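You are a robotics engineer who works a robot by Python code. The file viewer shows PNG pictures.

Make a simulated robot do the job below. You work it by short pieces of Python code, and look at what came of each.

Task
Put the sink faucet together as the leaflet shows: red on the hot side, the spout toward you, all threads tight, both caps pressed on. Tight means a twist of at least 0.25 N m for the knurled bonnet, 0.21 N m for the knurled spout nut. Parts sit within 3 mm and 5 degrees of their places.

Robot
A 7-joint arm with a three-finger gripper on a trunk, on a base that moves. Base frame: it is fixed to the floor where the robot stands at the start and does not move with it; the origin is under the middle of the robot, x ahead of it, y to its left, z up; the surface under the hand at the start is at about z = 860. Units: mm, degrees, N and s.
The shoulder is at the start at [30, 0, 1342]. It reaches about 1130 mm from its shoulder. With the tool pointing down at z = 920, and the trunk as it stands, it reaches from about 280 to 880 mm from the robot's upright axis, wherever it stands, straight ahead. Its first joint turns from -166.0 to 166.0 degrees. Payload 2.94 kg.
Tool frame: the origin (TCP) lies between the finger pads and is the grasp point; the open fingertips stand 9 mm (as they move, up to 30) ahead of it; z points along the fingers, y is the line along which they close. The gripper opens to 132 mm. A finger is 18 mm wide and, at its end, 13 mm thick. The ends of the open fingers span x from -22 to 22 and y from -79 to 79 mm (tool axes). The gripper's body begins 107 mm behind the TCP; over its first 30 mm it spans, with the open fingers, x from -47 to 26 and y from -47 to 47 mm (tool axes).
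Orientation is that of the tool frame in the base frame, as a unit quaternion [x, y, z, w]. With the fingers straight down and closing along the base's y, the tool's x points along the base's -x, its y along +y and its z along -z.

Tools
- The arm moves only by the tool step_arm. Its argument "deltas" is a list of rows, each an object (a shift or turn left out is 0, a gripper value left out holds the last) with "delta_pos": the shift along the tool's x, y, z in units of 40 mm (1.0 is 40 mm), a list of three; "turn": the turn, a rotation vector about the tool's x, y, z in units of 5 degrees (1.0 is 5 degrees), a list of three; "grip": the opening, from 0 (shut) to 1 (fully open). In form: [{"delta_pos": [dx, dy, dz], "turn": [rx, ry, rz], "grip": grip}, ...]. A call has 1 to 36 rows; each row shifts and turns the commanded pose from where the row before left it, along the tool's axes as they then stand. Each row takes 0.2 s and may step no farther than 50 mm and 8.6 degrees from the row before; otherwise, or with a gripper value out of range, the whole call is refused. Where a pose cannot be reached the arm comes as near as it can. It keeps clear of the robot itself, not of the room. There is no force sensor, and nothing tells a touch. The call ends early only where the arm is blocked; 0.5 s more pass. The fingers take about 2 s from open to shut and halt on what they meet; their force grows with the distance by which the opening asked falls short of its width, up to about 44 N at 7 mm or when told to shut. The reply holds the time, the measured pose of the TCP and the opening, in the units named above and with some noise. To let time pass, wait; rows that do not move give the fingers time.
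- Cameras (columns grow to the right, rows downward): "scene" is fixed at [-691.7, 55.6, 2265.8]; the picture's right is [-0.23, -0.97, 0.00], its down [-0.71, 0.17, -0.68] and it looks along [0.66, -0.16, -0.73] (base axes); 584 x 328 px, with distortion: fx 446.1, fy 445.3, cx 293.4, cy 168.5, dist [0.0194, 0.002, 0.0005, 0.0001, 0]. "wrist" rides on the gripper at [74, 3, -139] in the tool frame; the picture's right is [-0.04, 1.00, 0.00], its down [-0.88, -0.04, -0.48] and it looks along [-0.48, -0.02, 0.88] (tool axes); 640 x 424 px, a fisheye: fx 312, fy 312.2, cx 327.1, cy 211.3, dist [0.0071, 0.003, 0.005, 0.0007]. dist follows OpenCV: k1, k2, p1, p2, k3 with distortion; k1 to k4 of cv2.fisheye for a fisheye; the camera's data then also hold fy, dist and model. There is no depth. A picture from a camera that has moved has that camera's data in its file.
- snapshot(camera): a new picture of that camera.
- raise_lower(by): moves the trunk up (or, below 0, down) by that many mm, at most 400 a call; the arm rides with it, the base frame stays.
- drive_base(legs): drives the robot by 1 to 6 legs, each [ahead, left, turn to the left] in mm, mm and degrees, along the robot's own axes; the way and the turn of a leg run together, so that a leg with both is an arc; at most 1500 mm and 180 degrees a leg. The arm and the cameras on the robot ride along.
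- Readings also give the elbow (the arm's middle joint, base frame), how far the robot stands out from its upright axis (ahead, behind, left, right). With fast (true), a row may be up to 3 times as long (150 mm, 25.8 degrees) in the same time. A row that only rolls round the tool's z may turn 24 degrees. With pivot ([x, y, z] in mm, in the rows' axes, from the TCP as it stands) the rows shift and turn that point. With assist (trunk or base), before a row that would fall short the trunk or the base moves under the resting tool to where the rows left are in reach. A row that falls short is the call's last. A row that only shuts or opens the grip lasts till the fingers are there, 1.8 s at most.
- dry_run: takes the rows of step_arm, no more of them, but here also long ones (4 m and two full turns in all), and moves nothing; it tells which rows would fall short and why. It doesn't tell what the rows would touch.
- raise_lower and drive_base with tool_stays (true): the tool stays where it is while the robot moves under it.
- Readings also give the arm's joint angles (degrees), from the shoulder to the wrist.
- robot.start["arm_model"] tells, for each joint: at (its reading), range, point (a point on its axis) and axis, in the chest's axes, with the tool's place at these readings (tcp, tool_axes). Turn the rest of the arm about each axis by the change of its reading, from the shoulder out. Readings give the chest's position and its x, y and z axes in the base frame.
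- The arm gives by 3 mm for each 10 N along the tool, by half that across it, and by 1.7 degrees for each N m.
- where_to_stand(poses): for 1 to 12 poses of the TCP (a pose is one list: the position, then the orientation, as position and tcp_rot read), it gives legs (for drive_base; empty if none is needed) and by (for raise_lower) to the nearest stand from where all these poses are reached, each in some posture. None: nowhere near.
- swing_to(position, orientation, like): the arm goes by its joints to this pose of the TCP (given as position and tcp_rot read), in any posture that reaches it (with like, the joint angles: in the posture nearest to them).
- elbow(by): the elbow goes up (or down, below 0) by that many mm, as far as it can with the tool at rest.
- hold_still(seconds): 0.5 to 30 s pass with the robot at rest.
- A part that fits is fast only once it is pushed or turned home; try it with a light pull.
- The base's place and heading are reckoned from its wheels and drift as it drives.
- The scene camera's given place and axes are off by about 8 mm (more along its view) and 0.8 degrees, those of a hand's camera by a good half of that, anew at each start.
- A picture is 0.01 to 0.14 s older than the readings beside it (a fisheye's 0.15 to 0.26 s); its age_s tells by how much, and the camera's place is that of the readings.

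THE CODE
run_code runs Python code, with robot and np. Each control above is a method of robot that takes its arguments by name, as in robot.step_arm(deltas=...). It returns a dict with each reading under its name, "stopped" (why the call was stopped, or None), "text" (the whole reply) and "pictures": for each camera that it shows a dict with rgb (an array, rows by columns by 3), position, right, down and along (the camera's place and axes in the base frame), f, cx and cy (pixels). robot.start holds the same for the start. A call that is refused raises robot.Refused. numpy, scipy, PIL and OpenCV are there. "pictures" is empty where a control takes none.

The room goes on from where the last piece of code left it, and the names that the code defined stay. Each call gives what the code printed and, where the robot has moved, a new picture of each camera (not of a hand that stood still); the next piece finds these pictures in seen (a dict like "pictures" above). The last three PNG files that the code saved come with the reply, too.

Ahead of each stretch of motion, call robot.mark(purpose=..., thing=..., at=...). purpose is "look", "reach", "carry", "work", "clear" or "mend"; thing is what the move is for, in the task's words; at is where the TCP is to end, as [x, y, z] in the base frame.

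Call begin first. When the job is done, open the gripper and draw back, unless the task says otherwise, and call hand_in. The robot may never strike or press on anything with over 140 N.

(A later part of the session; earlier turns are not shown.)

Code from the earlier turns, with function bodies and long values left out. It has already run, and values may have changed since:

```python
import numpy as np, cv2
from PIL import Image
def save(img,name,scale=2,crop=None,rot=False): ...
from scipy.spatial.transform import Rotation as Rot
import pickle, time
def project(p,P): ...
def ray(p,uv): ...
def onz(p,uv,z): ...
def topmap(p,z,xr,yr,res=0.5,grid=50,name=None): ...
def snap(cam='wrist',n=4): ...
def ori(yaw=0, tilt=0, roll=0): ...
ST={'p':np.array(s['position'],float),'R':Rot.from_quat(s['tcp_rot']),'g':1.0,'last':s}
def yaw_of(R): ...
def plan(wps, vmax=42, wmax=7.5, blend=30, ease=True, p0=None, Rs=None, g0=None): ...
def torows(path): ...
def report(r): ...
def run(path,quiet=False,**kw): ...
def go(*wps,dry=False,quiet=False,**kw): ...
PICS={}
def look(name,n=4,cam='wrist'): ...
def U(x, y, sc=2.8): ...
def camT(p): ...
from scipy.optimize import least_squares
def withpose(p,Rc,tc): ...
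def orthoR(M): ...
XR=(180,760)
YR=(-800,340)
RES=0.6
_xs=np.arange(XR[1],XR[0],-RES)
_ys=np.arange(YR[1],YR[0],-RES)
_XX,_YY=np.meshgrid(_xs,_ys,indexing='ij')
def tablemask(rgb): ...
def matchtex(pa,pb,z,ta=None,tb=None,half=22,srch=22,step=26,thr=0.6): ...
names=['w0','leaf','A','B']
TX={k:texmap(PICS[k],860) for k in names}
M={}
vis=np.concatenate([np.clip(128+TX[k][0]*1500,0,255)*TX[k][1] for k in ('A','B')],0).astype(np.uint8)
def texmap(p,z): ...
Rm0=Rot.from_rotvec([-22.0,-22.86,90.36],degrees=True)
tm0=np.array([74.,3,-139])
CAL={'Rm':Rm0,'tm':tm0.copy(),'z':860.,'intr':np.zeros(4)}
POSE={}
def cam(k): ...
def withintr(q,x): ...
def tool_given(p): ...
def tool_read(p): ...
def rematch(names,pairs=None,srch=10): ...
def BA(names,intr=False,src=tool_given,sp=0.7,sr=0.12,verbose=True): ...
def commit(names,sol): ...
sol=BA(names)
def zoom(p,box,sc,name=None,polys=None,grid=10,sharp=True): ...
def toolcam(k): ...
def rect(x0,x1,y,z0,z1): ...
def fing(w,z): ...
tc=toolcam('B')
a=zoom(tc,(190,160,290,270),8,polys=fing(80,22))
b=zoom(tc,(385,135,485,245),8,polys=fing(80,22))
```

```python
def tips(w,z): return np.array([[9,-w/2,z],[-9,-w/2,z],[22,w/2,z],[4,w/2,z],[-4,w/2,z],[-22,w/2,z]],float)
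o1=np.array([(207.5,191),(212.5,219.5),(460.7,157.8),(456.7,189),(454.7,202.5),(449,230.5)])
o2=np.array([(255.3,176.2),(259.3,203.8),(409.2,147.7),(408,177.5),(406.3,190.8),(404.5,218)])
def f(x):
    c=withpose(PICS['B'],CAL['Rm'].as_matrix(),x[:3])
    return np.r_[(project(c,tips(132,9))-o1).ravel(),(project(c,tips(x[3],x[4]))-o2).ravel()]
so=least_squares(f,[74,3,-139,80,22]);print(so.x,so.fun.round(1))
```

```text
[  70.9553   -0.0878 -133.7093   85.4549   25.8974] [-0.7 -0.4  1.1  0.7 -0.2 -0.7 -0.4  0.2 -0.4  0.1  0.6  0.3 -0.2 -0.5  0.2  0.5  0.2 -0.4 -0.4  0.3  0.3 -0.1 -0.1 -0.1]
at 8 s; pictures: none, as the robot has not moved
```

```python
from scipy.ndimage import map_coordinates
FD=np.array([-70.96,0.09,142.7]);FL=np.linalg.norm(FD);FU=FD/FL
def tool_meas(p):
    # position from the reading, rotation from the camera axes
    T,_=tool_given(p); return T,np.array(p['read']['position'],float)
def BA(names,src=tool_meas,sp=0.6,sr=0.22,verbose=True):
    n=len(names);init=[cam(k) for k in names];Ri=[Rot.from_matrix(camT(c)[0]) for c in init];ti=[camT(c)[1] for c in init]
    meas=[src(PICS[k]) for k in names]
    prs=[(a,b,ray(withpose(PICS[a],np.eye(3),[0,0,0]),m[:,:2]),ray(withpose(PICS[b],np.eye(3),[0,0,0]),m[:,2:4]),m[:,5:6]) for (a,b),m in M.items() if a in names and b in names and len(m)]
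    def unpack(x):
        cs=[(Rot.from_rotvec(x[7+6*i:10+6*i],degrees=True)*Ri[i],ti[i]+x[10+6*i:13+6*i]) for i in range(n)]
        return Rot.from_rotvec(x[:3],degrees=True)*Rm0,tm0+x[3:6],860+x[6],cs
    def res(x,split=False):
        Rm,tm,z,cs=unpack(x);ps={k:(cs[i][0].as_matrix(),cs[i][1]) for i,k in enumerate(names)}
        def hit(k,v):
            w=v@ps[k][0].T;return ps[k][1][:2]+w[:,:2]*((z-ps[k][1][2])/w[:,2:3])
        o=[];info={}
        for a,b,va,vb,g in prs:
            d=hit(a,va)-hit(b,vb);info[a,b]=d;o.append((d/(0.1*g)).ravel())
        pr=[]
        for i in range(n):
            T=cs[i][0]*Rm.inv();tp=cs[i][1]-T.apply(tm)
            pr.append(np.r_[tp-meas[i][1],(T*meas[i][0].inv()).as_rotvec(degrees=True)])
        pr=np.array(pr)
        if split: return info,pr
        o.append((pr/np.r_[[sp]*3,[sr]*3]).ravel())
        d=(Rm0_f*Rm.inv()).apply(np.array([0,0,9.])-tm);al=d@FU
        o.append(np.r_[x[:3]/0.4,(d-al*FU)/0.4,(al-FL-1.5)/2.5,x[6]/8])
        return np.concatenate(o)
    x0=np.zeros(7+6*n);x0[:3]=(CAL['Rm']*Rm0.inv()).as_rotvec(degrees=True);x0[3:6]=CAL['tm']-tm0;x0[6]=CAL['z']-860
    sol=least_squares(res,x0,loss='soft_l1',f_scale=2,x_scale='jac')
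    Rm,tm,z,cs=unpack(sol.x);info,pr=res(sol.x,True)
    sd=np.sqrt(np.diag(np.linalg.pinv(sol.jac.T@sol.jac)))
    if verbose:
        print('mount rot',sol.x[:3],'+-',sd[:3],'t',tm,'+-',sd[3:6],'z',z,sd[6],'rms',np.sqrt((np.concatenate(list(info.values()))**2).mean()))
        for i,(k,q) in enumerate(zip(names,pr)):
            T=cs[i][0]*Rm.inv();tp=cs[i][1]-T.apply(tm);c=PICS[k]['cmd']
            print('  %6s vs read'%k,q.round(2),' vs cmd',np.r_[tp-c[0],(T*Rot.from_quat(c[1]).inv()).as_rotvec(degrees=True)].round(2))
    return Rm,tm,z,np.zeros(4),cs
Rm0_f=CAL['Rm']
commit(names,BA(names))
def circ(c,r,a0=0,a1=360,n=73):
    a=np.radians(np.linspace(a0,a1,n));return np.array(c,float)+r*np.stack([np.cos(a),np.sin(a),0*a],-1)
def edges(p,P,Pn,w=2.5,sign=0,chan=None):
    # P model points, Pn points displaced outward; returns found pixels, normals, strength
    u=project(p,P);nn=Pn if Pn.shape[-1]==2 else project(p,Pn)-u;nn=nn/np.linalg.norm(nn,axis=1,keepdims=True)
    t=np.arange(-w-1,w+1.01,0.2);S=u[:,None]+t[None,:,None]*nn[:,None]
    img=p['rgb'].astype(np.float32)
    pr=np.stack([map_coordinates(img[...,c],[S[...,1],S[...,0]],order=3,mode='nearest') for c in range(3)],-1)
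    g=(pr[:,5:]-pr[:,:-5]);tt=(t[5:]+t[:-5])/2
    gm=np.linalg.norm(g,axis=-1) if chan is None else g@np.array(chan,float)
    if sign: gm=gm*(np.sign(g.sum(-1))==sign)
    i=gm.argmax(1);ok=(i>0)&(i<len(tt)-1);ii=np.clip(i,1,len(tt)-2);ar=np.arange(len(i))
    a,b,c=gm[ar,ii-1],gm[ar,ii],gm[ar,ii+1];off=np.clip(0.5*(a-c)/(a-2*b+c-1e-9),-1,1)*0.2
    ok&=(u[:,0]>2)&(u[:,0]<637)&(u[:,1]>2)&(u[:,1]<421)
    return u+(tt[ii]+off)[:,None]*nn,nn,b*ok
def curve_normals(p,P):
    u=project(p,P);t=np.gradient(u,axis=0);return np.stack([t[:,1],-t[:,0]],-1)
def fitmodel(model,x0,free=None,w=(3,2,1.5),minstr=5,verbose=True):
    # model(x)-> list of (camera, polyline[, options])
    x=np.array(x0,float);free=list(range(len(x))) if free is None else free
    for ww in w:
        obs=[]
        for it in model(x):
            p,P=it[:2];o=it[2] if len(it)>2 else {}
            obs.append(edges(p,P,curve_normals(p,P),ww,**o))
        def f(y):
            xx=x.copy();xx[free]=y
            return np.concatenate([((project(it[0],it[1])-e)*nn).sum(1)*(st>minstr)*np.minimum(st/15,1) for it,(e,nn,st) in zip(model(xx),obs)])
        so=least_squares(f,x[free],loss='cauchy',f_scale=0.35);x[free]=so.x
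    if verbose:
        r=so.fun[so.fun!=0];print('fit',x.round(2),'n',len(r),'mad px %.2f'%np.median(np.abs(r)))
    return x
def show(model,x,name,sc=8,pad=14,extra=None):
    its=model(x);ims=[];cams=[]
    for it in its:
        if not any(it[0] is c for c in cams): cams.append(it[0])
    for c in cams:
        pl=[it[1] for it in its if it[0] is c]+(extra or []);u=project(c,np.concatenate(pl))
        b=np.r_[u.min(0)-pad,u.max(0)+pad].astype(int);s_=min(sc,1000/(b[3]-b[1]),1800/len(cams)/(b[2]-b[0]))
        ims.append(zoom(c,b,s_,polys=pl))
    H=max(i.shape[0] for i in ims)
    Image.fromarray(np.concatenate([np.pad(i,((0,H-i.shape[0]),(0,4),(0,0))) for i in ims],1)).save(name)
cA,cB,cW,cL=cam('A'),cam('B'),cam('w0'),cam('leaf')
Z=CAL['z']
for q in [(320,77),(323,138),(325,192)]: print(onz(cB,q,Z+3))
for q in [(284,43),(352,41),(297,221),(355,219)]: print(onz(cB,q,Z+3))
def frame(c,yaw): 
    Rz=Rot.from_euler('z',yaw,degrees=True);return lambda P:Rz.apply(np.array(P,float))+np.array(c,float)
def seg(a,b,n=20): return np.linspace(np.array(a,float),np.array(b,float),n)
def plate_polys(x):
    F=frame(x[:3],x[3]);sp,r,L,W=x[4:8]
    return [F(circ([k*sp,0,0],r)) for k in(-1,0,1)]+[F(seg([-L/2+4,s_*W/2,0],[L/2-4,s_*W/2,0],40)) for s_ in(-1,1)]+[F(seg([s_*L/2,-W/2+4,0],[s_*L/2,W/2-4,0])) for s_ in(-1,1)]
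mod=lambda x:[(cB,P) for P in plate_polys(x)]
c=onz(cB,(323,138),Z+3)
xp=fitmodel(mod,[c[0],c[1],Z+3,-10.5,52,15.5,160,50],free=[0,1,3,4,5,6,7],w=(4,3,2))
show(lambda x:[(cc,P) for cc in (cB,cA,cW) for P in plate_polys(x)],xp,'a.png')
```

```text
mount rot [-0.0776 -0.0058 -0.0198] +- [0.1105 0.1206 0.1382] t [  74.1135   -0.3011 -140.0592] +- [0.814  0.5336 1.4153] z 863.7330883933979 1.4233263522038175 rms 0.10155158732885333
      w0 vs read [0.96 1.69 0.08 0.04 0.05 0.03]  vs cmd [ 0.96  1.69  0.08 -0.11  0.18 -0.05]
    leaf vs read [-0.75 -0.88 -0.39  0.13  0.11 -0.07]  vs cmd [ 1.55  0.52  2.31  0.    0.1  -0.25]
       A vs read [ 0.28 -0.46  0.04 -0.13 -0.46  0.12]  vs cmd [ 0.28  2.04  1.54 -0.62 -0.18 -0.05]
       B vs read [-0.41  0.16  0.23  0.01  0.16 -0.02]  vs cmd [-0.11  3.66  0.13 -0.43  0.06  0.08]
[397.6321 147.5707 866.7331]
[448.6986 137.7558 866.7331]
[498.4655 127.572  866.7331]
[363.0473 126.5311 866.7331]
[374.3826 179.1125 866.7331]
[522.1268  94.1625 866.7331]
[532.6449 148.8969 866.7331]
fit [448.26 137.08 866.73 -10.87  51.73  15.62 162.26  54.2 ] n 338 mad px 0.14
at 8 s; pictures: a.png
```

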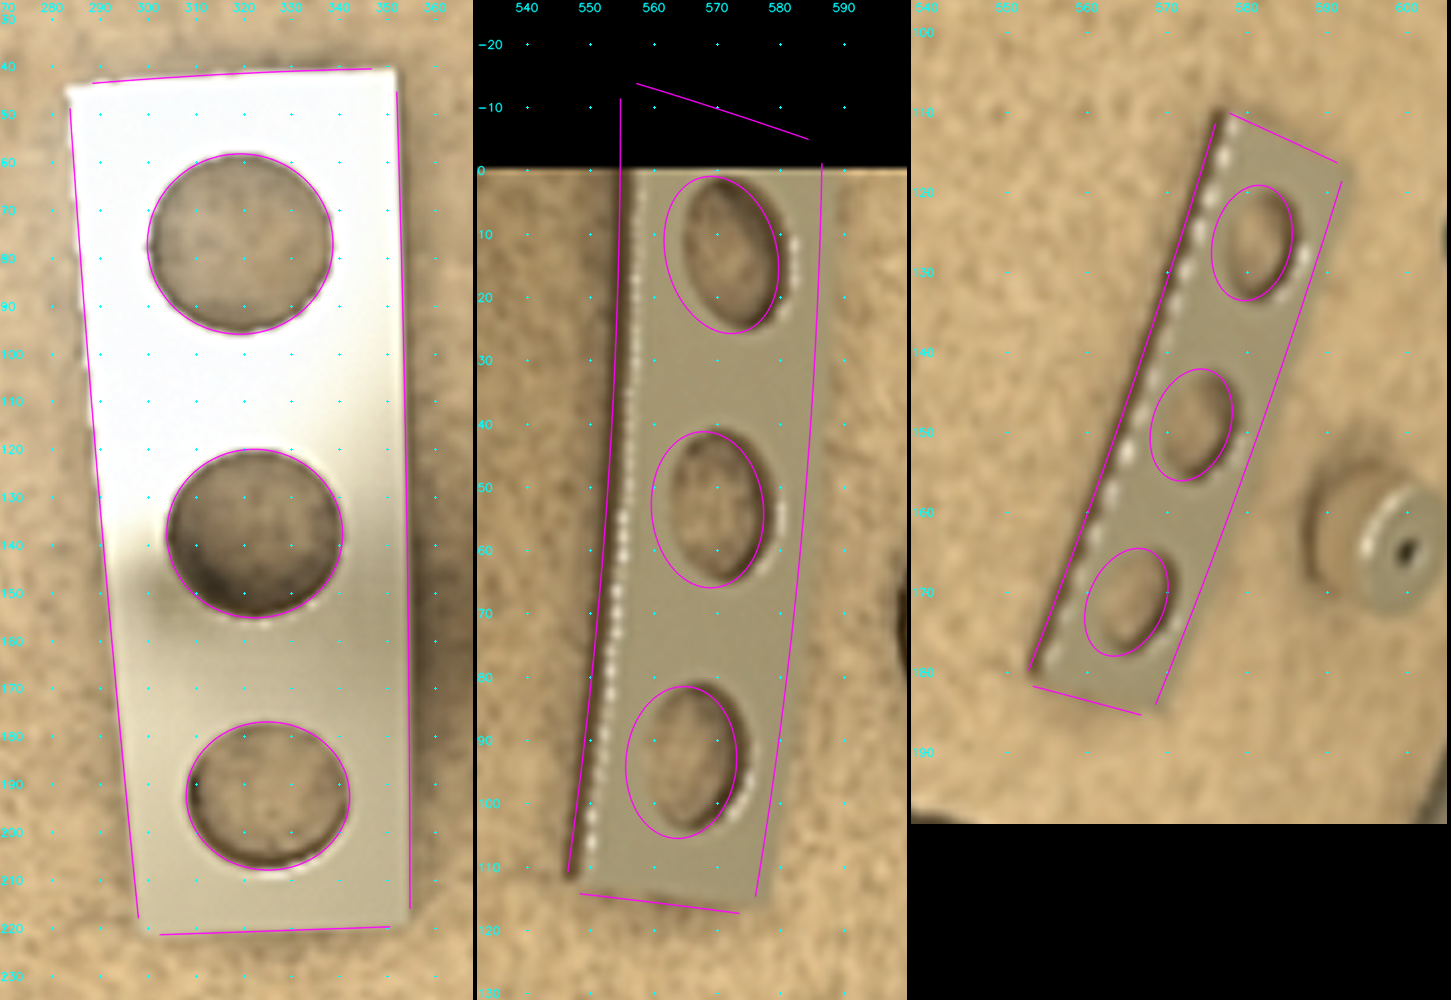

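```python
def mod(x):
    pl=plate_polys(x);F=frame(x[:3],x[3])
    return [(cB,P) for P in pl]+[(cc,F(circ([k*x[4],0,0],x[5],200,340,25))) for cc in (cA,cW) for k in (-1,0,1)]+[(cA,pl[4][12:]),(cW,pl[4])]
xp[2]=Z+7
xp=fitmodel(mod,xp,w=(2,1.5,1.5));print('thick',xp[2]-Z)
show(lambda x:[(cc,P) for cc in (cB,cA,cW) for P in plate_polys(x)],xp,'a.png')
def tri(*obs):
    A_=np.zeros((3,3));b=np.zeros(3)
    for p,uv in obs:
        v=ray(p,np.array(uv,float));Pm=np.eye(3)-np.outer(v,v);A_+=Pm;b+=Pm@p['position']
    X=np.linalg.solve(A_,b);return X,[np.round(project(p,X)-uv,1) for p,uv in obs]
zoom(cA,(255,35,480,145),8,'b.png');zoom(cB,(5,160,195,305),8,'c.png')
```

```text
fit [447.   137.5  871.74 -10.86  50.74  15.32 159.14  53.19] n 514 mad px 0.14
thick 8.006646962969967
at 8 s; pictures: a.png, b.png, c.png
```

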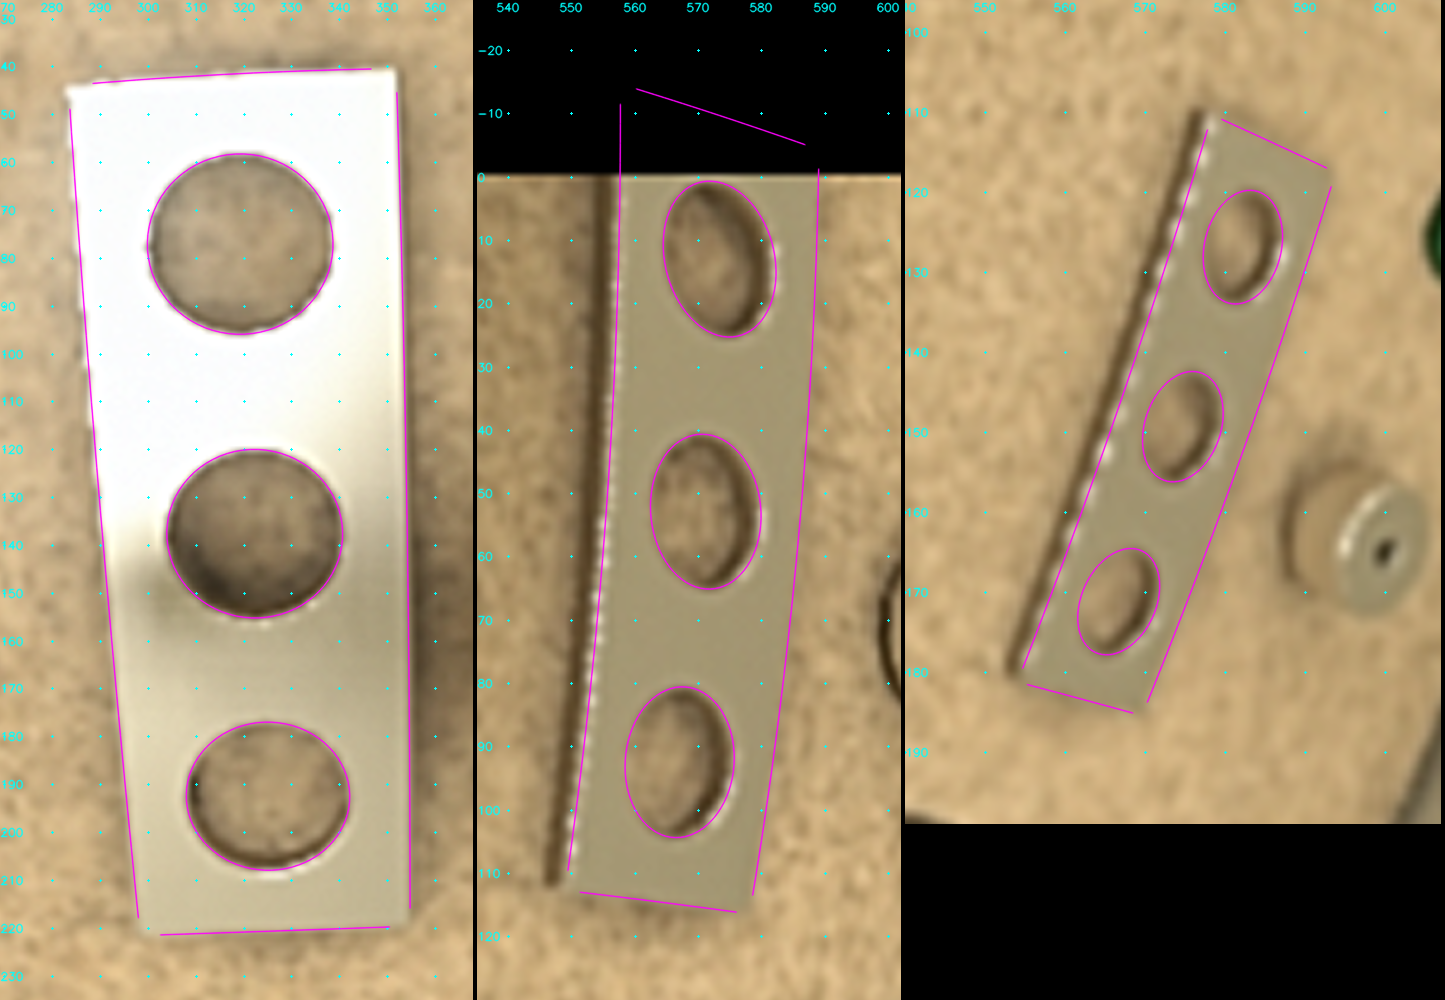

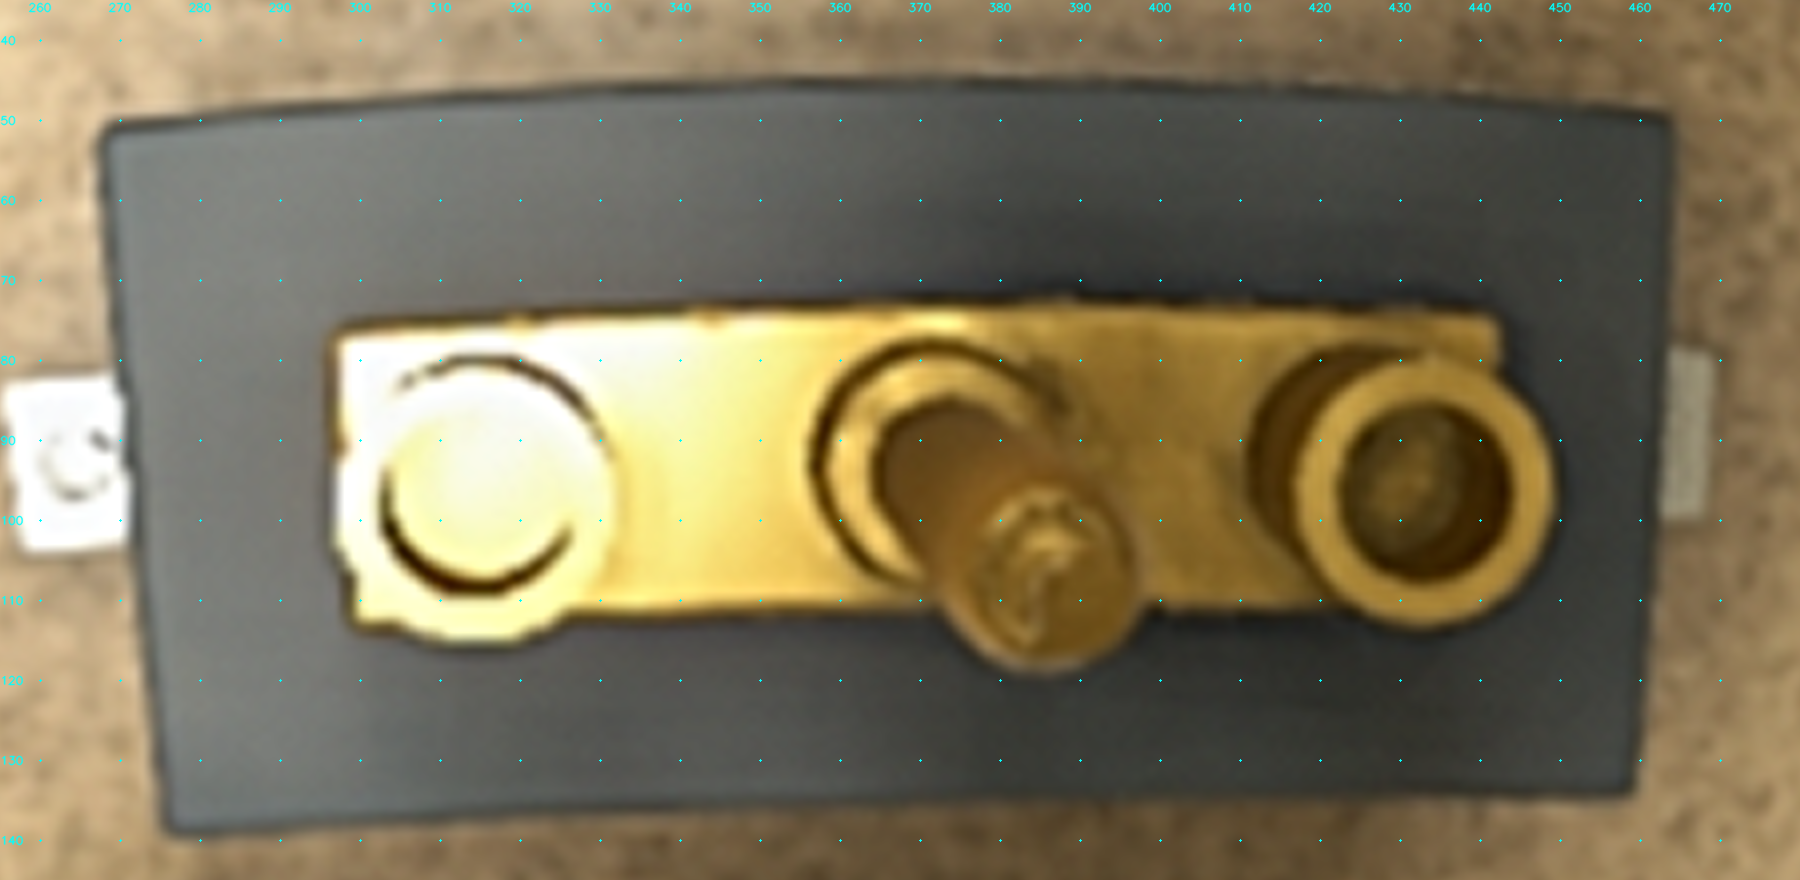

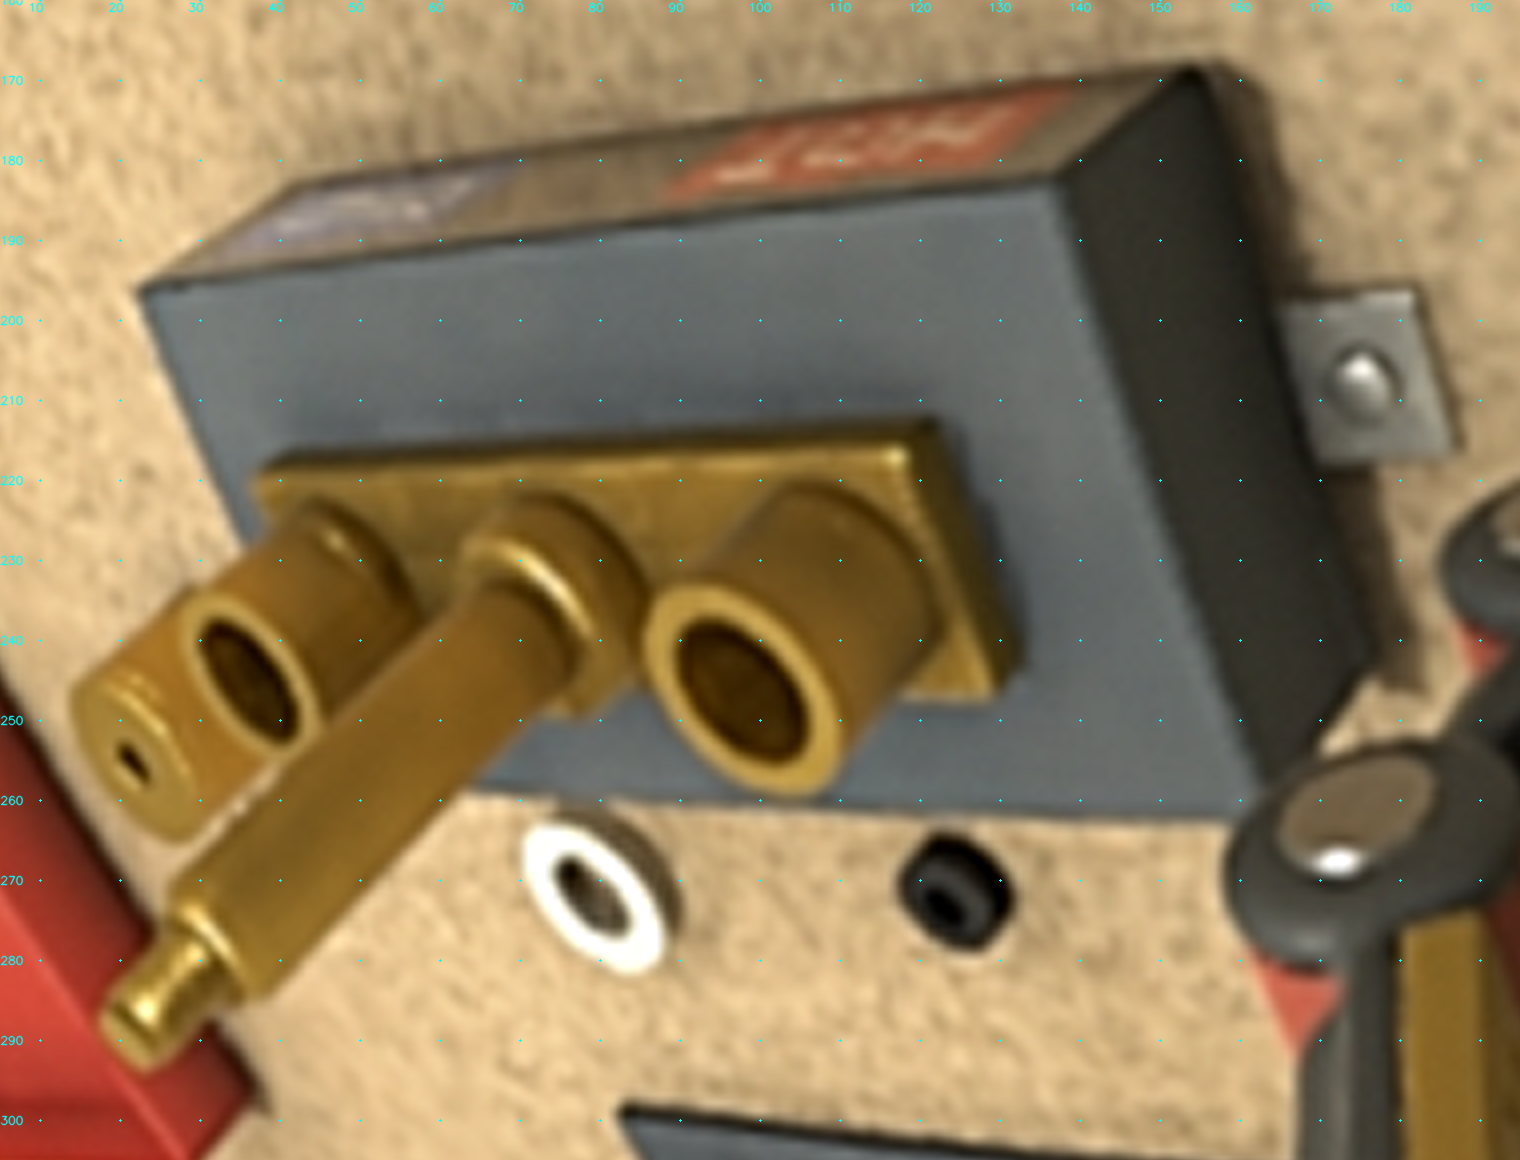

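```python
print(tri((cA,(433.2,96.6)),(cB,(97.8,246.3))));print(tri((cA,(314.5,97.5)),(cB,(36.5,245))));print(tri((cA,(386.5,109)),(cB,(22,289))))
print('block',tri((cA,(464,49.5)),(cB,(137,182.5))),tri((cA,(268,51)),(cB,(22.5,196.5))))
print('brass',tri((cA,(442,74)),(cB,(118,215.5))))
def sil(p,c,r,z0,z1,n=16):
    d=np.array(c[:2],float)-p['position'][:2];D=np.linalg.norm(d);a=np.arctan2(d[1],d[0])+np.pi;b=np.arccos(min(r/D,1))
    return [seg([c[0]+r*np.cos(a+s_*b),c[1]+r*np.sin(a+s_*b),z0],[c[0]+r*np.cos(a+s_*b),c[1]+r*np.sin(a+s_*b),z1],n) for s_ in(-1,1)]
def arc(p,c,r,side,span=80,n=25):
    # side=+1 the arc far from the camera, -1 the near one
    d=np.array(c[:2],float)-p['position'][:2];a=np.degrees(np.arctan2(d[1],d[0]))+(0 if side>0 else 180)
    return circ(c,r,a-span,a+span,n)
H0=tri((cA,(433.2,96.6)),(cB,(97.8,246.3)))[0];C0=tri((cA,(314.5,97.5)),(cB,(36.5,245)))[0]
def fmod(x):
    F=frame([x[0],x[1],0],x[2]);zs,sp,ro,ri,rp,zp,rt,zt=x[3:11];h=F([0,sp,zs]);c=F([0,-sp,zs]);o=[]
    for cc in (cA,cB):
        o+=[(cc,circ(h,ri)),(cc,circ(h,ro))]
    o+=[(cB,circ(c,ri)),(cB,arc(cB,c,ro,-1)),(cA,circ(c,ro,-50,30,15)),(cA,circ(c,ri,-90,30,15))]
    o+=[(cB,P) for P in sil(cB,x[:2],rp,zs+10,zp-5)]+[(cB,P) for P in sil(cB,x[:2],rt,zp+6,zt-3,6)]+[(cB,arc(cB,[x[0],x[1],zt],rt,1,60,9)),(cA,arc(cA,[x[0],x[1],zp],rp,1))]
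    return o
m=(H0+C0)/2
xf=fitmodel(fmod,[m[0],m[1],-10.5,m[2],50.8,14.3,9.6,9,1000,5,1018],w=(3,2,1.5))
show(fmod,xf,'a.png',sc=8)
```

```text
(array([468.9275, -78.1799, 937.3671]), [array([-0. , -0.1]), array([0. , 0.1])])
(array([ 449.9869, -178.1586,  937.3577]), [array([0.1, 0.2]), array([-0.1, -0.2])])
(array([ 459.5117, -129.912 , 1003.5296]), [array([0.5, 1.2]), array([-0.5, -0.9])])
block (array([433.5117, -27.8882, 901.62  ]), [array([-0. , -0.1]), array([0. , 0.1])]) (array([ 399.5033, -211.7791,  902.0196]), [array([0.1, 0.3]), array([-0.1, -0.2])])
brass (array([454.1291, -58.5174, 912.364 ]), [array([0.2, 0.4]), array([-0.2, -0.4])])
code14:6: RuntimeWarning: invalid value encountered in arccos
  d=np.array(c[:2],float)-p['position'][:2];D=np.linalg.norm(d);a=np.arctan2(d[1],d[0])+np.pi;b=np.arccos(min(r/D,1))
fit [ 459.57 -128.39  -10.57  937.72   51.01   14.62   10.05    8.69  991.21    4.93 1021.86] n 452 mad px 0.12
at 8 s; pictures: a.png
```

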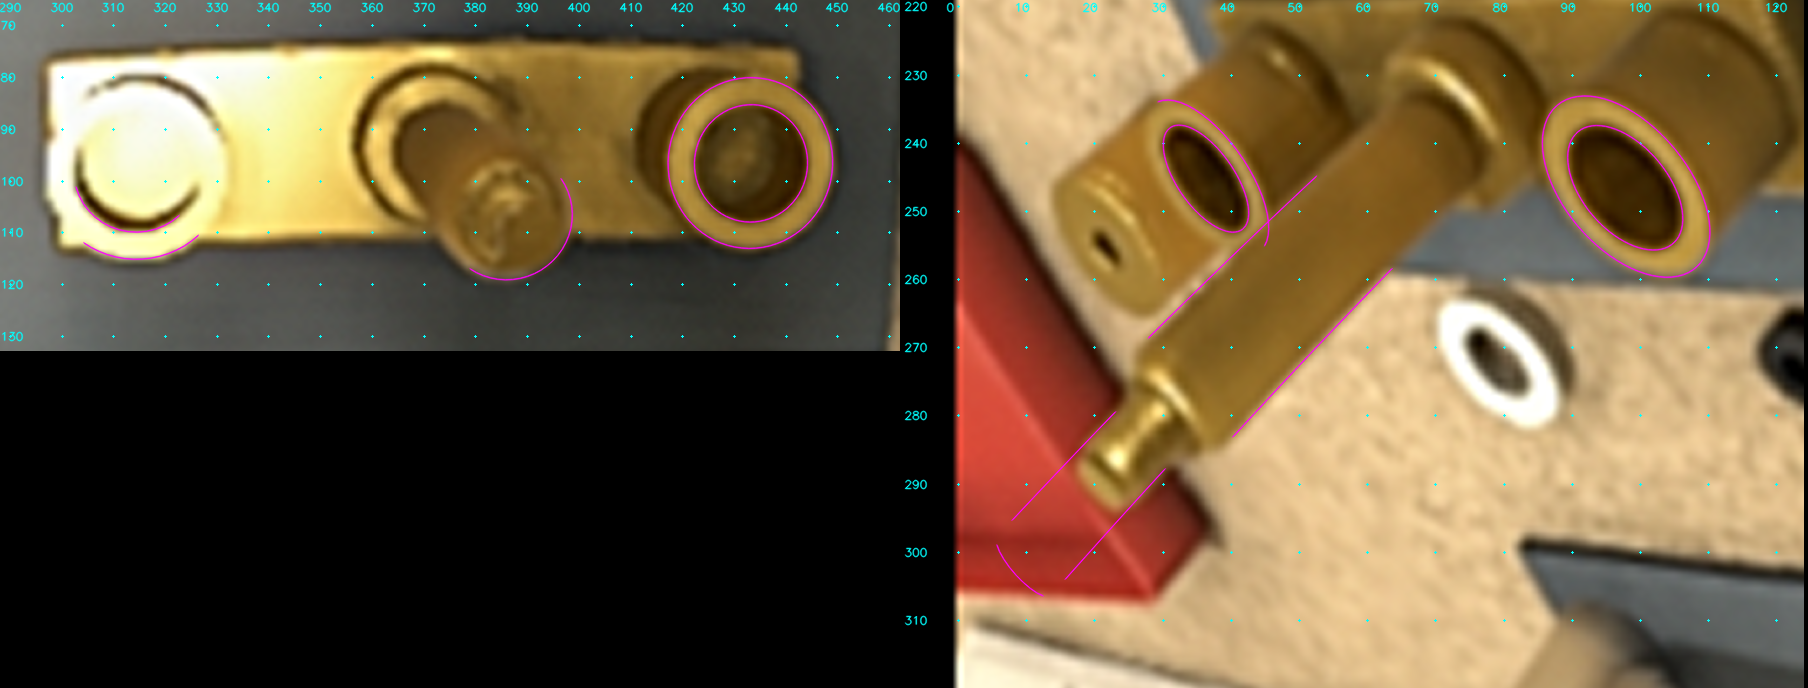

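```python
MOS={}
def build_mosaic(names):
    num=0;den=0
    for k in names:
        hp,m,g=texmap(cam(k),CAL['z']);m=cv2.erode(m,np.ones((3,3),np.uint8));w=m/g**4;num=num+hp*w;den=den+w
    MOS['t']=((num/(den+1e-9)).astype(np.float32),(den>0).astype(np.uint8),np.minimum((den+1e-9)**-0.25,3).astype(np.float32));MOS['names']=list(names)
TOP={'position':np.array([0,0,1860.]),'right':np.array([0,-1.,0]),'down':np.array([-1.,0,0]),'along':np.array([0,0,-1.]),'f':1000.,'fy':1000.,'cx':0,'cy':0,'dist':np.zeros(5),'model':'radial'}
def localize(k,verbose=True):
    z=CAL['z'];POSE.pop(k,None)
    T,tp=tool_meas(PICS[k]);POSE[k]=(T*CAL['Rm'],tp+T.apply(CAL['tm']))
    for srch in (12,4):
        c=cam(k);m=matchtex(TOP,c,z,MOS['t'],None,half=16,srch=srch,step=16,thr=0.7)
        X=onz(TOP,m[:,:2],z);v=ray(withpose(c,np.eye(3),[0,0,0]),m[:,2:4]);R_,t_=POSE[k]
        def f(x):
            w=(Rot.from_rotvec(x[:3],degrees=True)*R_).apply(v);t=t_+x[3:]
            return ((t[:2]+w[:,:2]*((z-t[2])/w[:,2:3])-X[:,:2])/(0.1*m[:,5:6])).ravel()
        so=least_squares(f,np.zeros(6),loss='cauchy',f_scale=1.5);POSE[k]=(Rot.from_rotvec(so.x[:3],degrees=True)*R_,t_+so.x[3:])
    T,tp=tool(k);sd=np.sqrt(np.diag(np.linalg.inv(so.jac.T@so.jac)));c=PICS[k]['cmd']
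    if verbose: print(k,'n',len(m),'sd',sd[3:].round(2),'tcp',tp.round(2),'yaw %.2f'%yaw_of(T),'tilt',(T*ori(yaw_of(T)).inv()).as_rotvec(degrees=True)[:2].round(2),'| -cmd',(tp-c[0]).round(2),(T*Rot.from_quat(c[1]).inv()).as_rotvec(degrees=True).round(2),'| -read',(tp-PICS[k]['read']['position']).round(1))
    return cam(k)
def tool(k):
    R_,t_=POSE[k];T=R_*CAL['Rm'].inv();return T,t_-T.apply(CAL['tm'])
def rebase(k):
    ST['R'],ST['p']=tool(k)
def see(k,reb=True,n=5,pic=True):
    look(k,n);c=localize(k)
    if reb: rebase(k)
    if pic: save(PICS[k]['rgb'],'w.png',2.5,rot=True)
    return c
build_mosaic(names)
t0=time.time();old=POSE['B'];localize('B');print(time.time()-t0,old[1],POSE['B'][1]);POSE['B']=old
rebase('B')
robot.mark(purpose='reach',thing='deck plate',at=[447,137.5,896])
go(([447,137.5,925],ori(-10.86),62),([447,137.5,896.],None,62),vmax=30)
c=see('C',pic=False)
tc=toolcam('C')
zoom(tc,(220,120,440,260),8,'a.png',polys=fing(ST['last']['width'],29))
```

```text
B n 1013 sd [0.02 0.02 0.02] tcp [454.88 143.66 985.13] yaw -10.92 tilt [-0.43  0.06] | -cmd [-0.12  3.66  0.13] [-0.43  0.06  0.08] | -read [-0.4  0.2  0.2]
1.8579246997833252 [ 382.2075  158.4437 1125.1652] [ 382.1995  158.4475 1125.1604]
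t 9.8 pos [448.2, 135.7, 896.3] err [ 1.2 -1.8  0.3] rot err [ 0.23 -0.02  0.08] yaw -10.8 w 62.1 stopped None
C n 595 sd [0.02 0.02 0.01] tcp [446.44 136.27 895.93] yaw -10.85 tilt [0.16 0.12] | -cmd [-0.56 -1.23 -0.07] [0.16 0.12 0.01] | -read [-1.8  0.6 -0.4]
at 10 s; pictures: scene, wrist, a.png
```

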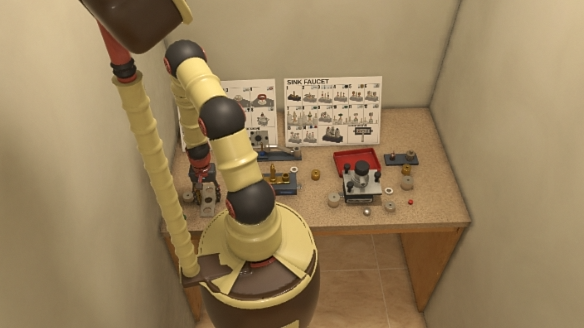

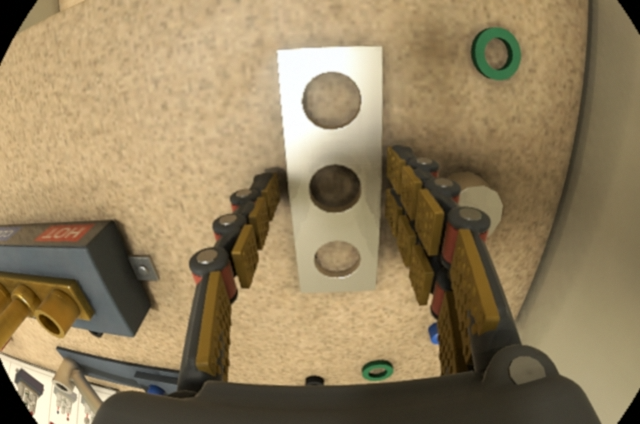

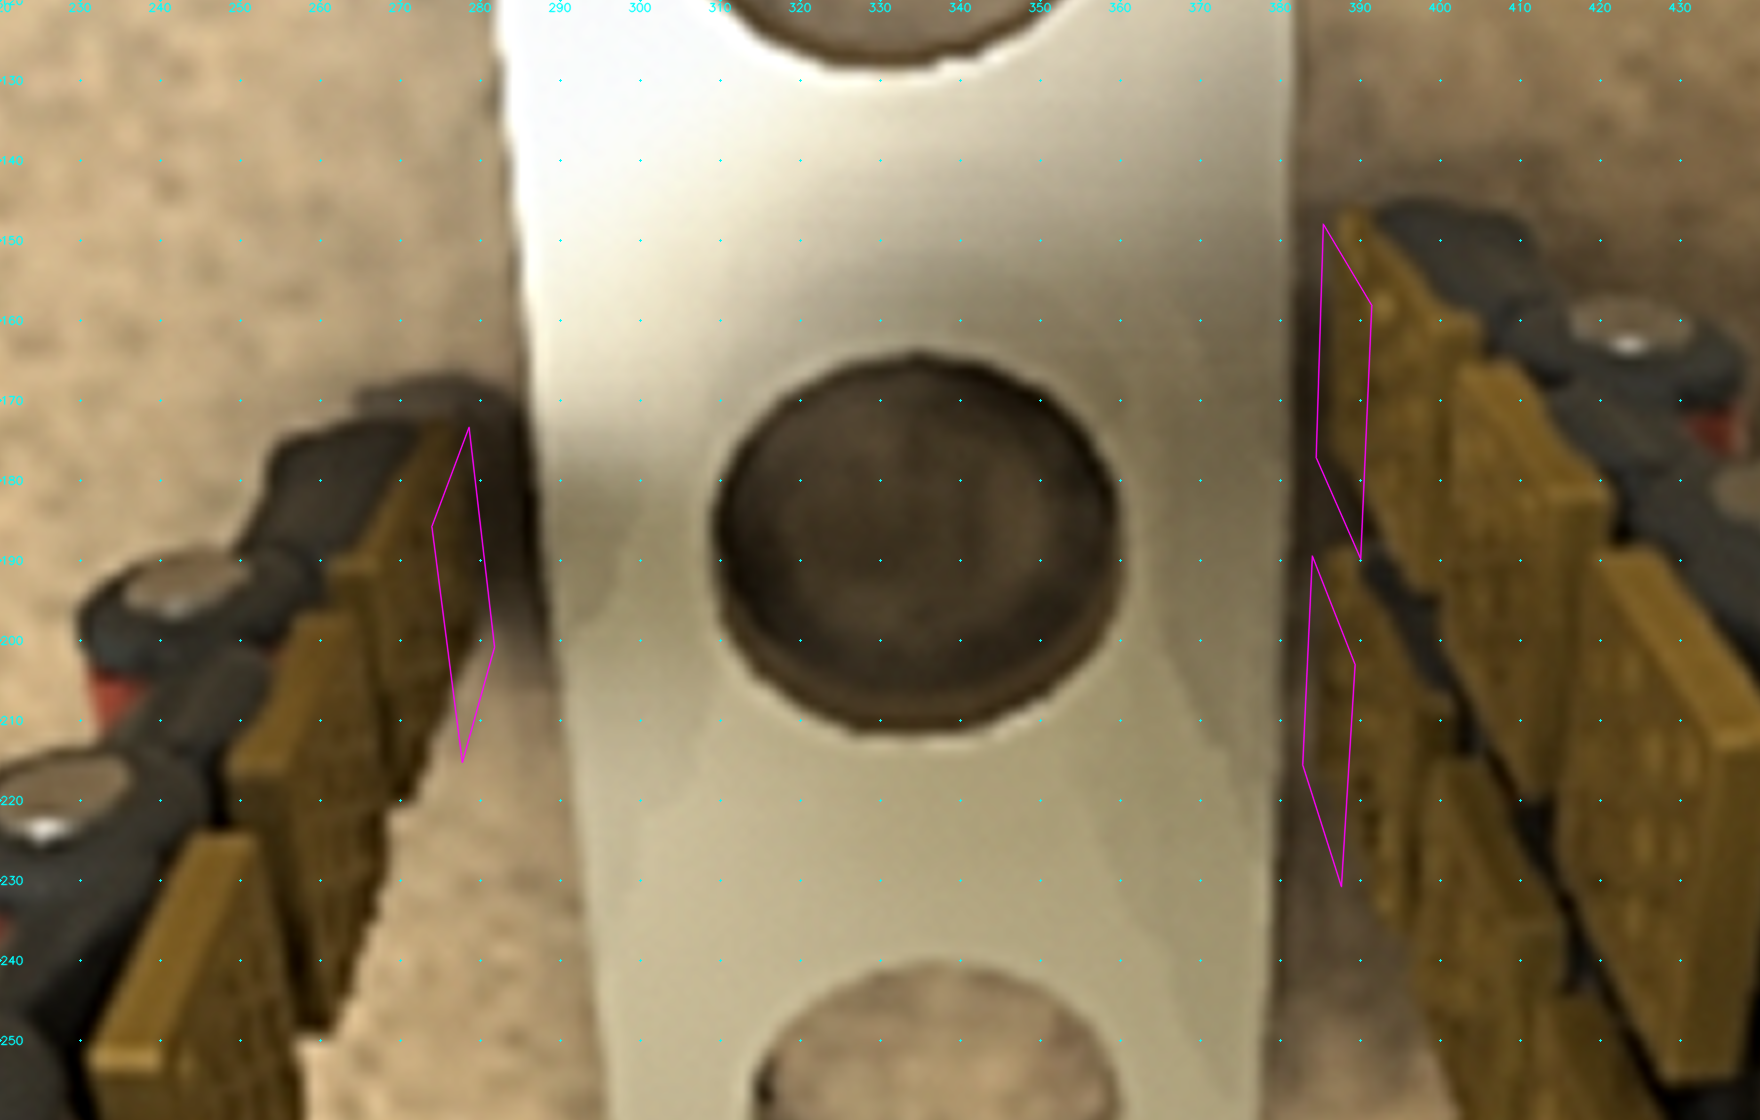

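```python
p=dict(PICS['C']);p['rgb']=np.clip(255*(p['rgb']/255.)**0.55,0,255).astype(np.uint8)
tc=withpose(p,CAL['Rm'].as_matrix(),CAL['tm'])
a=zoom(tc,(245,160,300,225),14,grid=5);b=zoom(tc,(370,138,425,225),11,grid=5)
H=max(a.shape[0],b.shape[0]);Image.fromarray(np.concatenate([np.pad(i,((0,H-i.shape[0]),(0,4),(0,0))) for i in (a,b)],1)).save('a.png')
print(seen['wrist']['position'],PICS['C']['rawcam'][0]['position'],PICS['C']['rawcam'][-1]['position'])
d=seen['wrist']['rgb'].astype(float)-PICS['C']['rgb'];print(np.abs(d).mean())
Image.fromarray(np.clip(128+6*d,0,255).astype(np.uint8)).save('b.png')
```

```text
[ 377.   152.  1035.1] [ 377.   152.  1035.1] [ 377.   152.  1035.1]
1.0197769261006289
at 10 s; pictures: a.png, b.png
```

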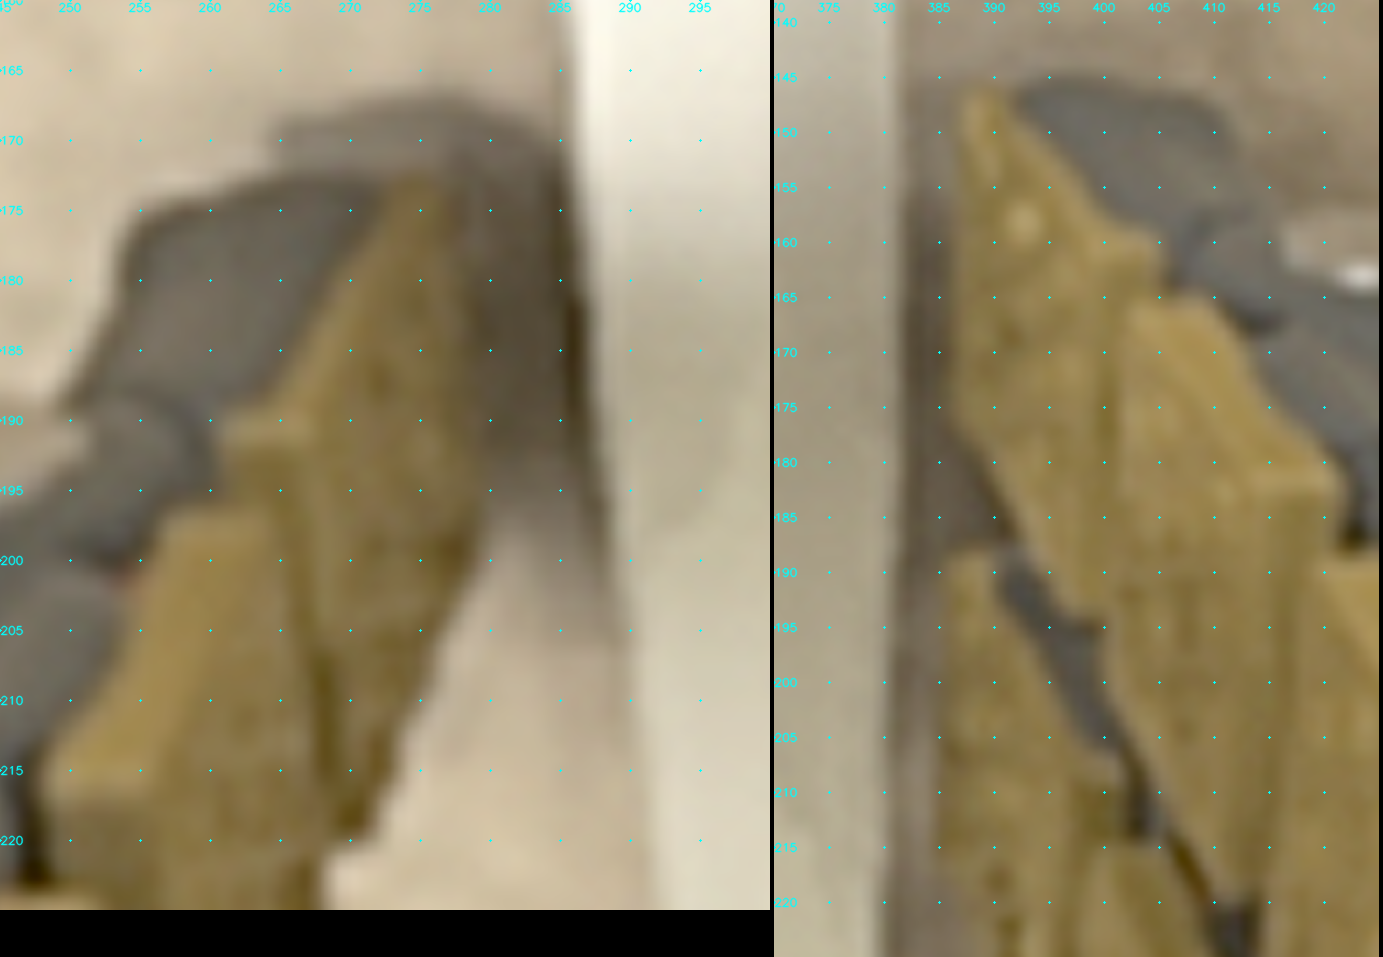

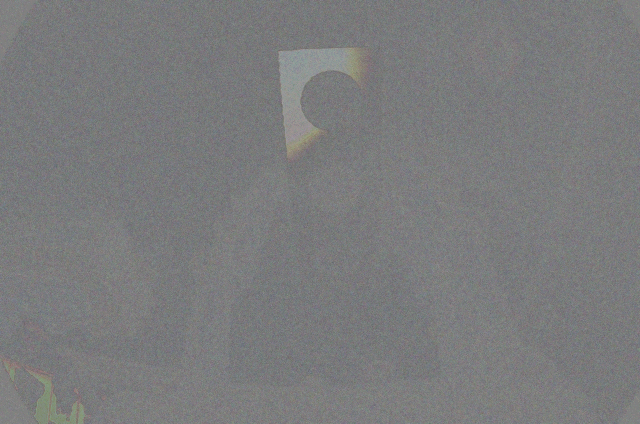

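```python
go(([447,137.5,891.],ori(-10.86),62))
c=see('C2',pic=False)
p=dict(PICS['C2']);p['rgb']=np.clip(255*(p['rgb']/255.)**0.55,0,255).astype(np.uint8)
tc=withpose(p,CAL['Rm'].as_matrix(),CAL['tm'])
a=zoom(tc,(245,160,300,225),14,grid=5);b=zoom(tc,(370,138,425,225),11,grid=5)
H=max(a.shape[0],b.shape[0]);Image.fromarray(np.concatenate([np.pad(i,((0,H-i.shape[0]),(0,4),(0,0))) for i in (a,b)],1)).save('a.png')
```

```text
t 10.5 pos [447.1, 136.1, 891.7] err [ 0.1 -1.4  0.7] rot err [ 0.23 -0.02  0.08] yaw -10.8 w 62.1 stopped None
C2 n 576 sd [0.02 0.02 0.01] tcp [446.32 136.47 891.44] yaw -10.82 tilt [0.13 0.18] | -cmd [-0.68 -1.03  0.44] [0.13 0.18 0.04] | -read [-0.8  0.4 -0.3]
at 10 s; pictures: scene, wrist, a.png
```

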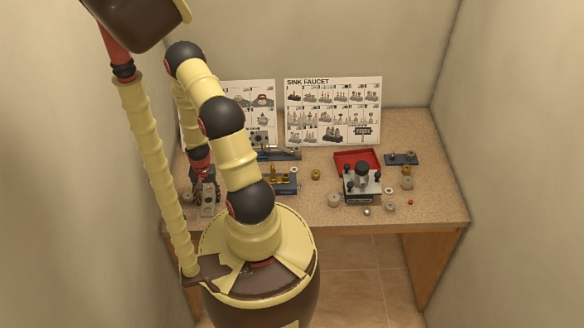

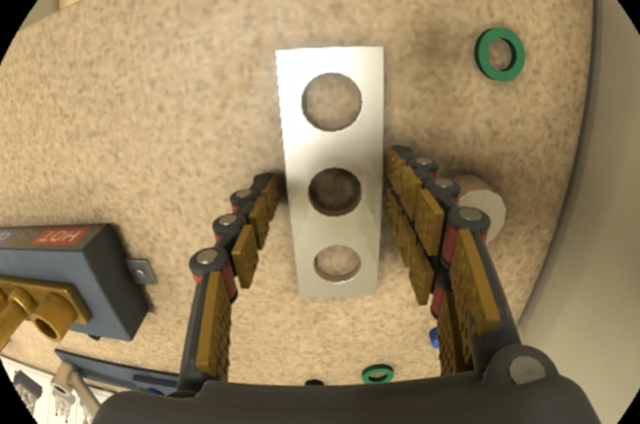

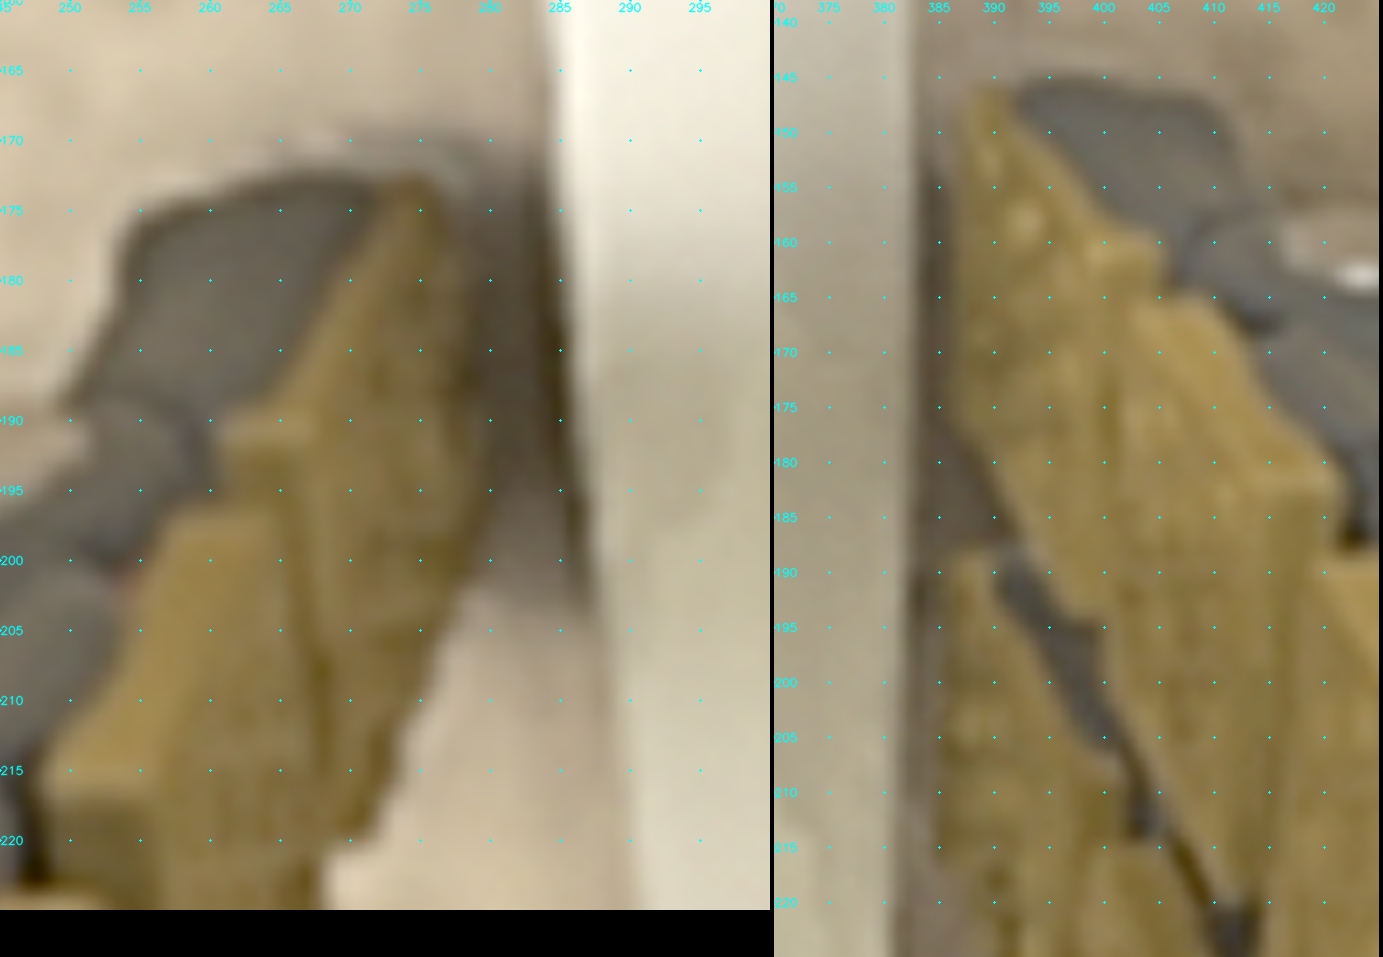

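```python
go(([447,137.5,887.9],ori(-10.86),62),quiet=True)
def grip(w,wait=0):
    ST['g']=w/132.
    r=robot.step_arm(deltas=[{'grip':ST['g']}]+[{}]*wait);report(r);return r
grip(44)
c=see('C3',pic=False,reb=False)
p=dict(PICS['C3']);p['rgb']=np.clip(255*(p['rgb']/255.)**0.55,0,255).astype(np.uint8)
tc=withpose(p,CAL['Rm'].as_matrix(),CAL['tm'])
a=zoom(tc,(245,160,300,225),14,grid=5);b=zoom(tc,(370,138,425,225),11,grid=5)
H=max(a.shape[0],b.shape[0]);Image.fromarray(np.concatenate([np.pad(i,((0,H-i.shape[0]),(0,4),(0,0))) for i in (a,b)],1)).save('a.png')
```

```text
t 12.2 pos [449.7, 138.9, 889.7] err [2.7 1.4 1.8] rot err [ 0.08 -0.35 -0.05] yaw -10.9 w 53.5 stopped None
C3 n 565 sd [0.02 0.02 0.01] tcp [447.99 138.46 889.73] yaw -10.97 tilt [-0.07 -0.26] | -cmd [0.99 0.96 1.83] [-0.07 -0.27 -0.11] | -read [-1.7 -0.4  0. ]
at 12 s; pictures: scene, wrist, a.png
```

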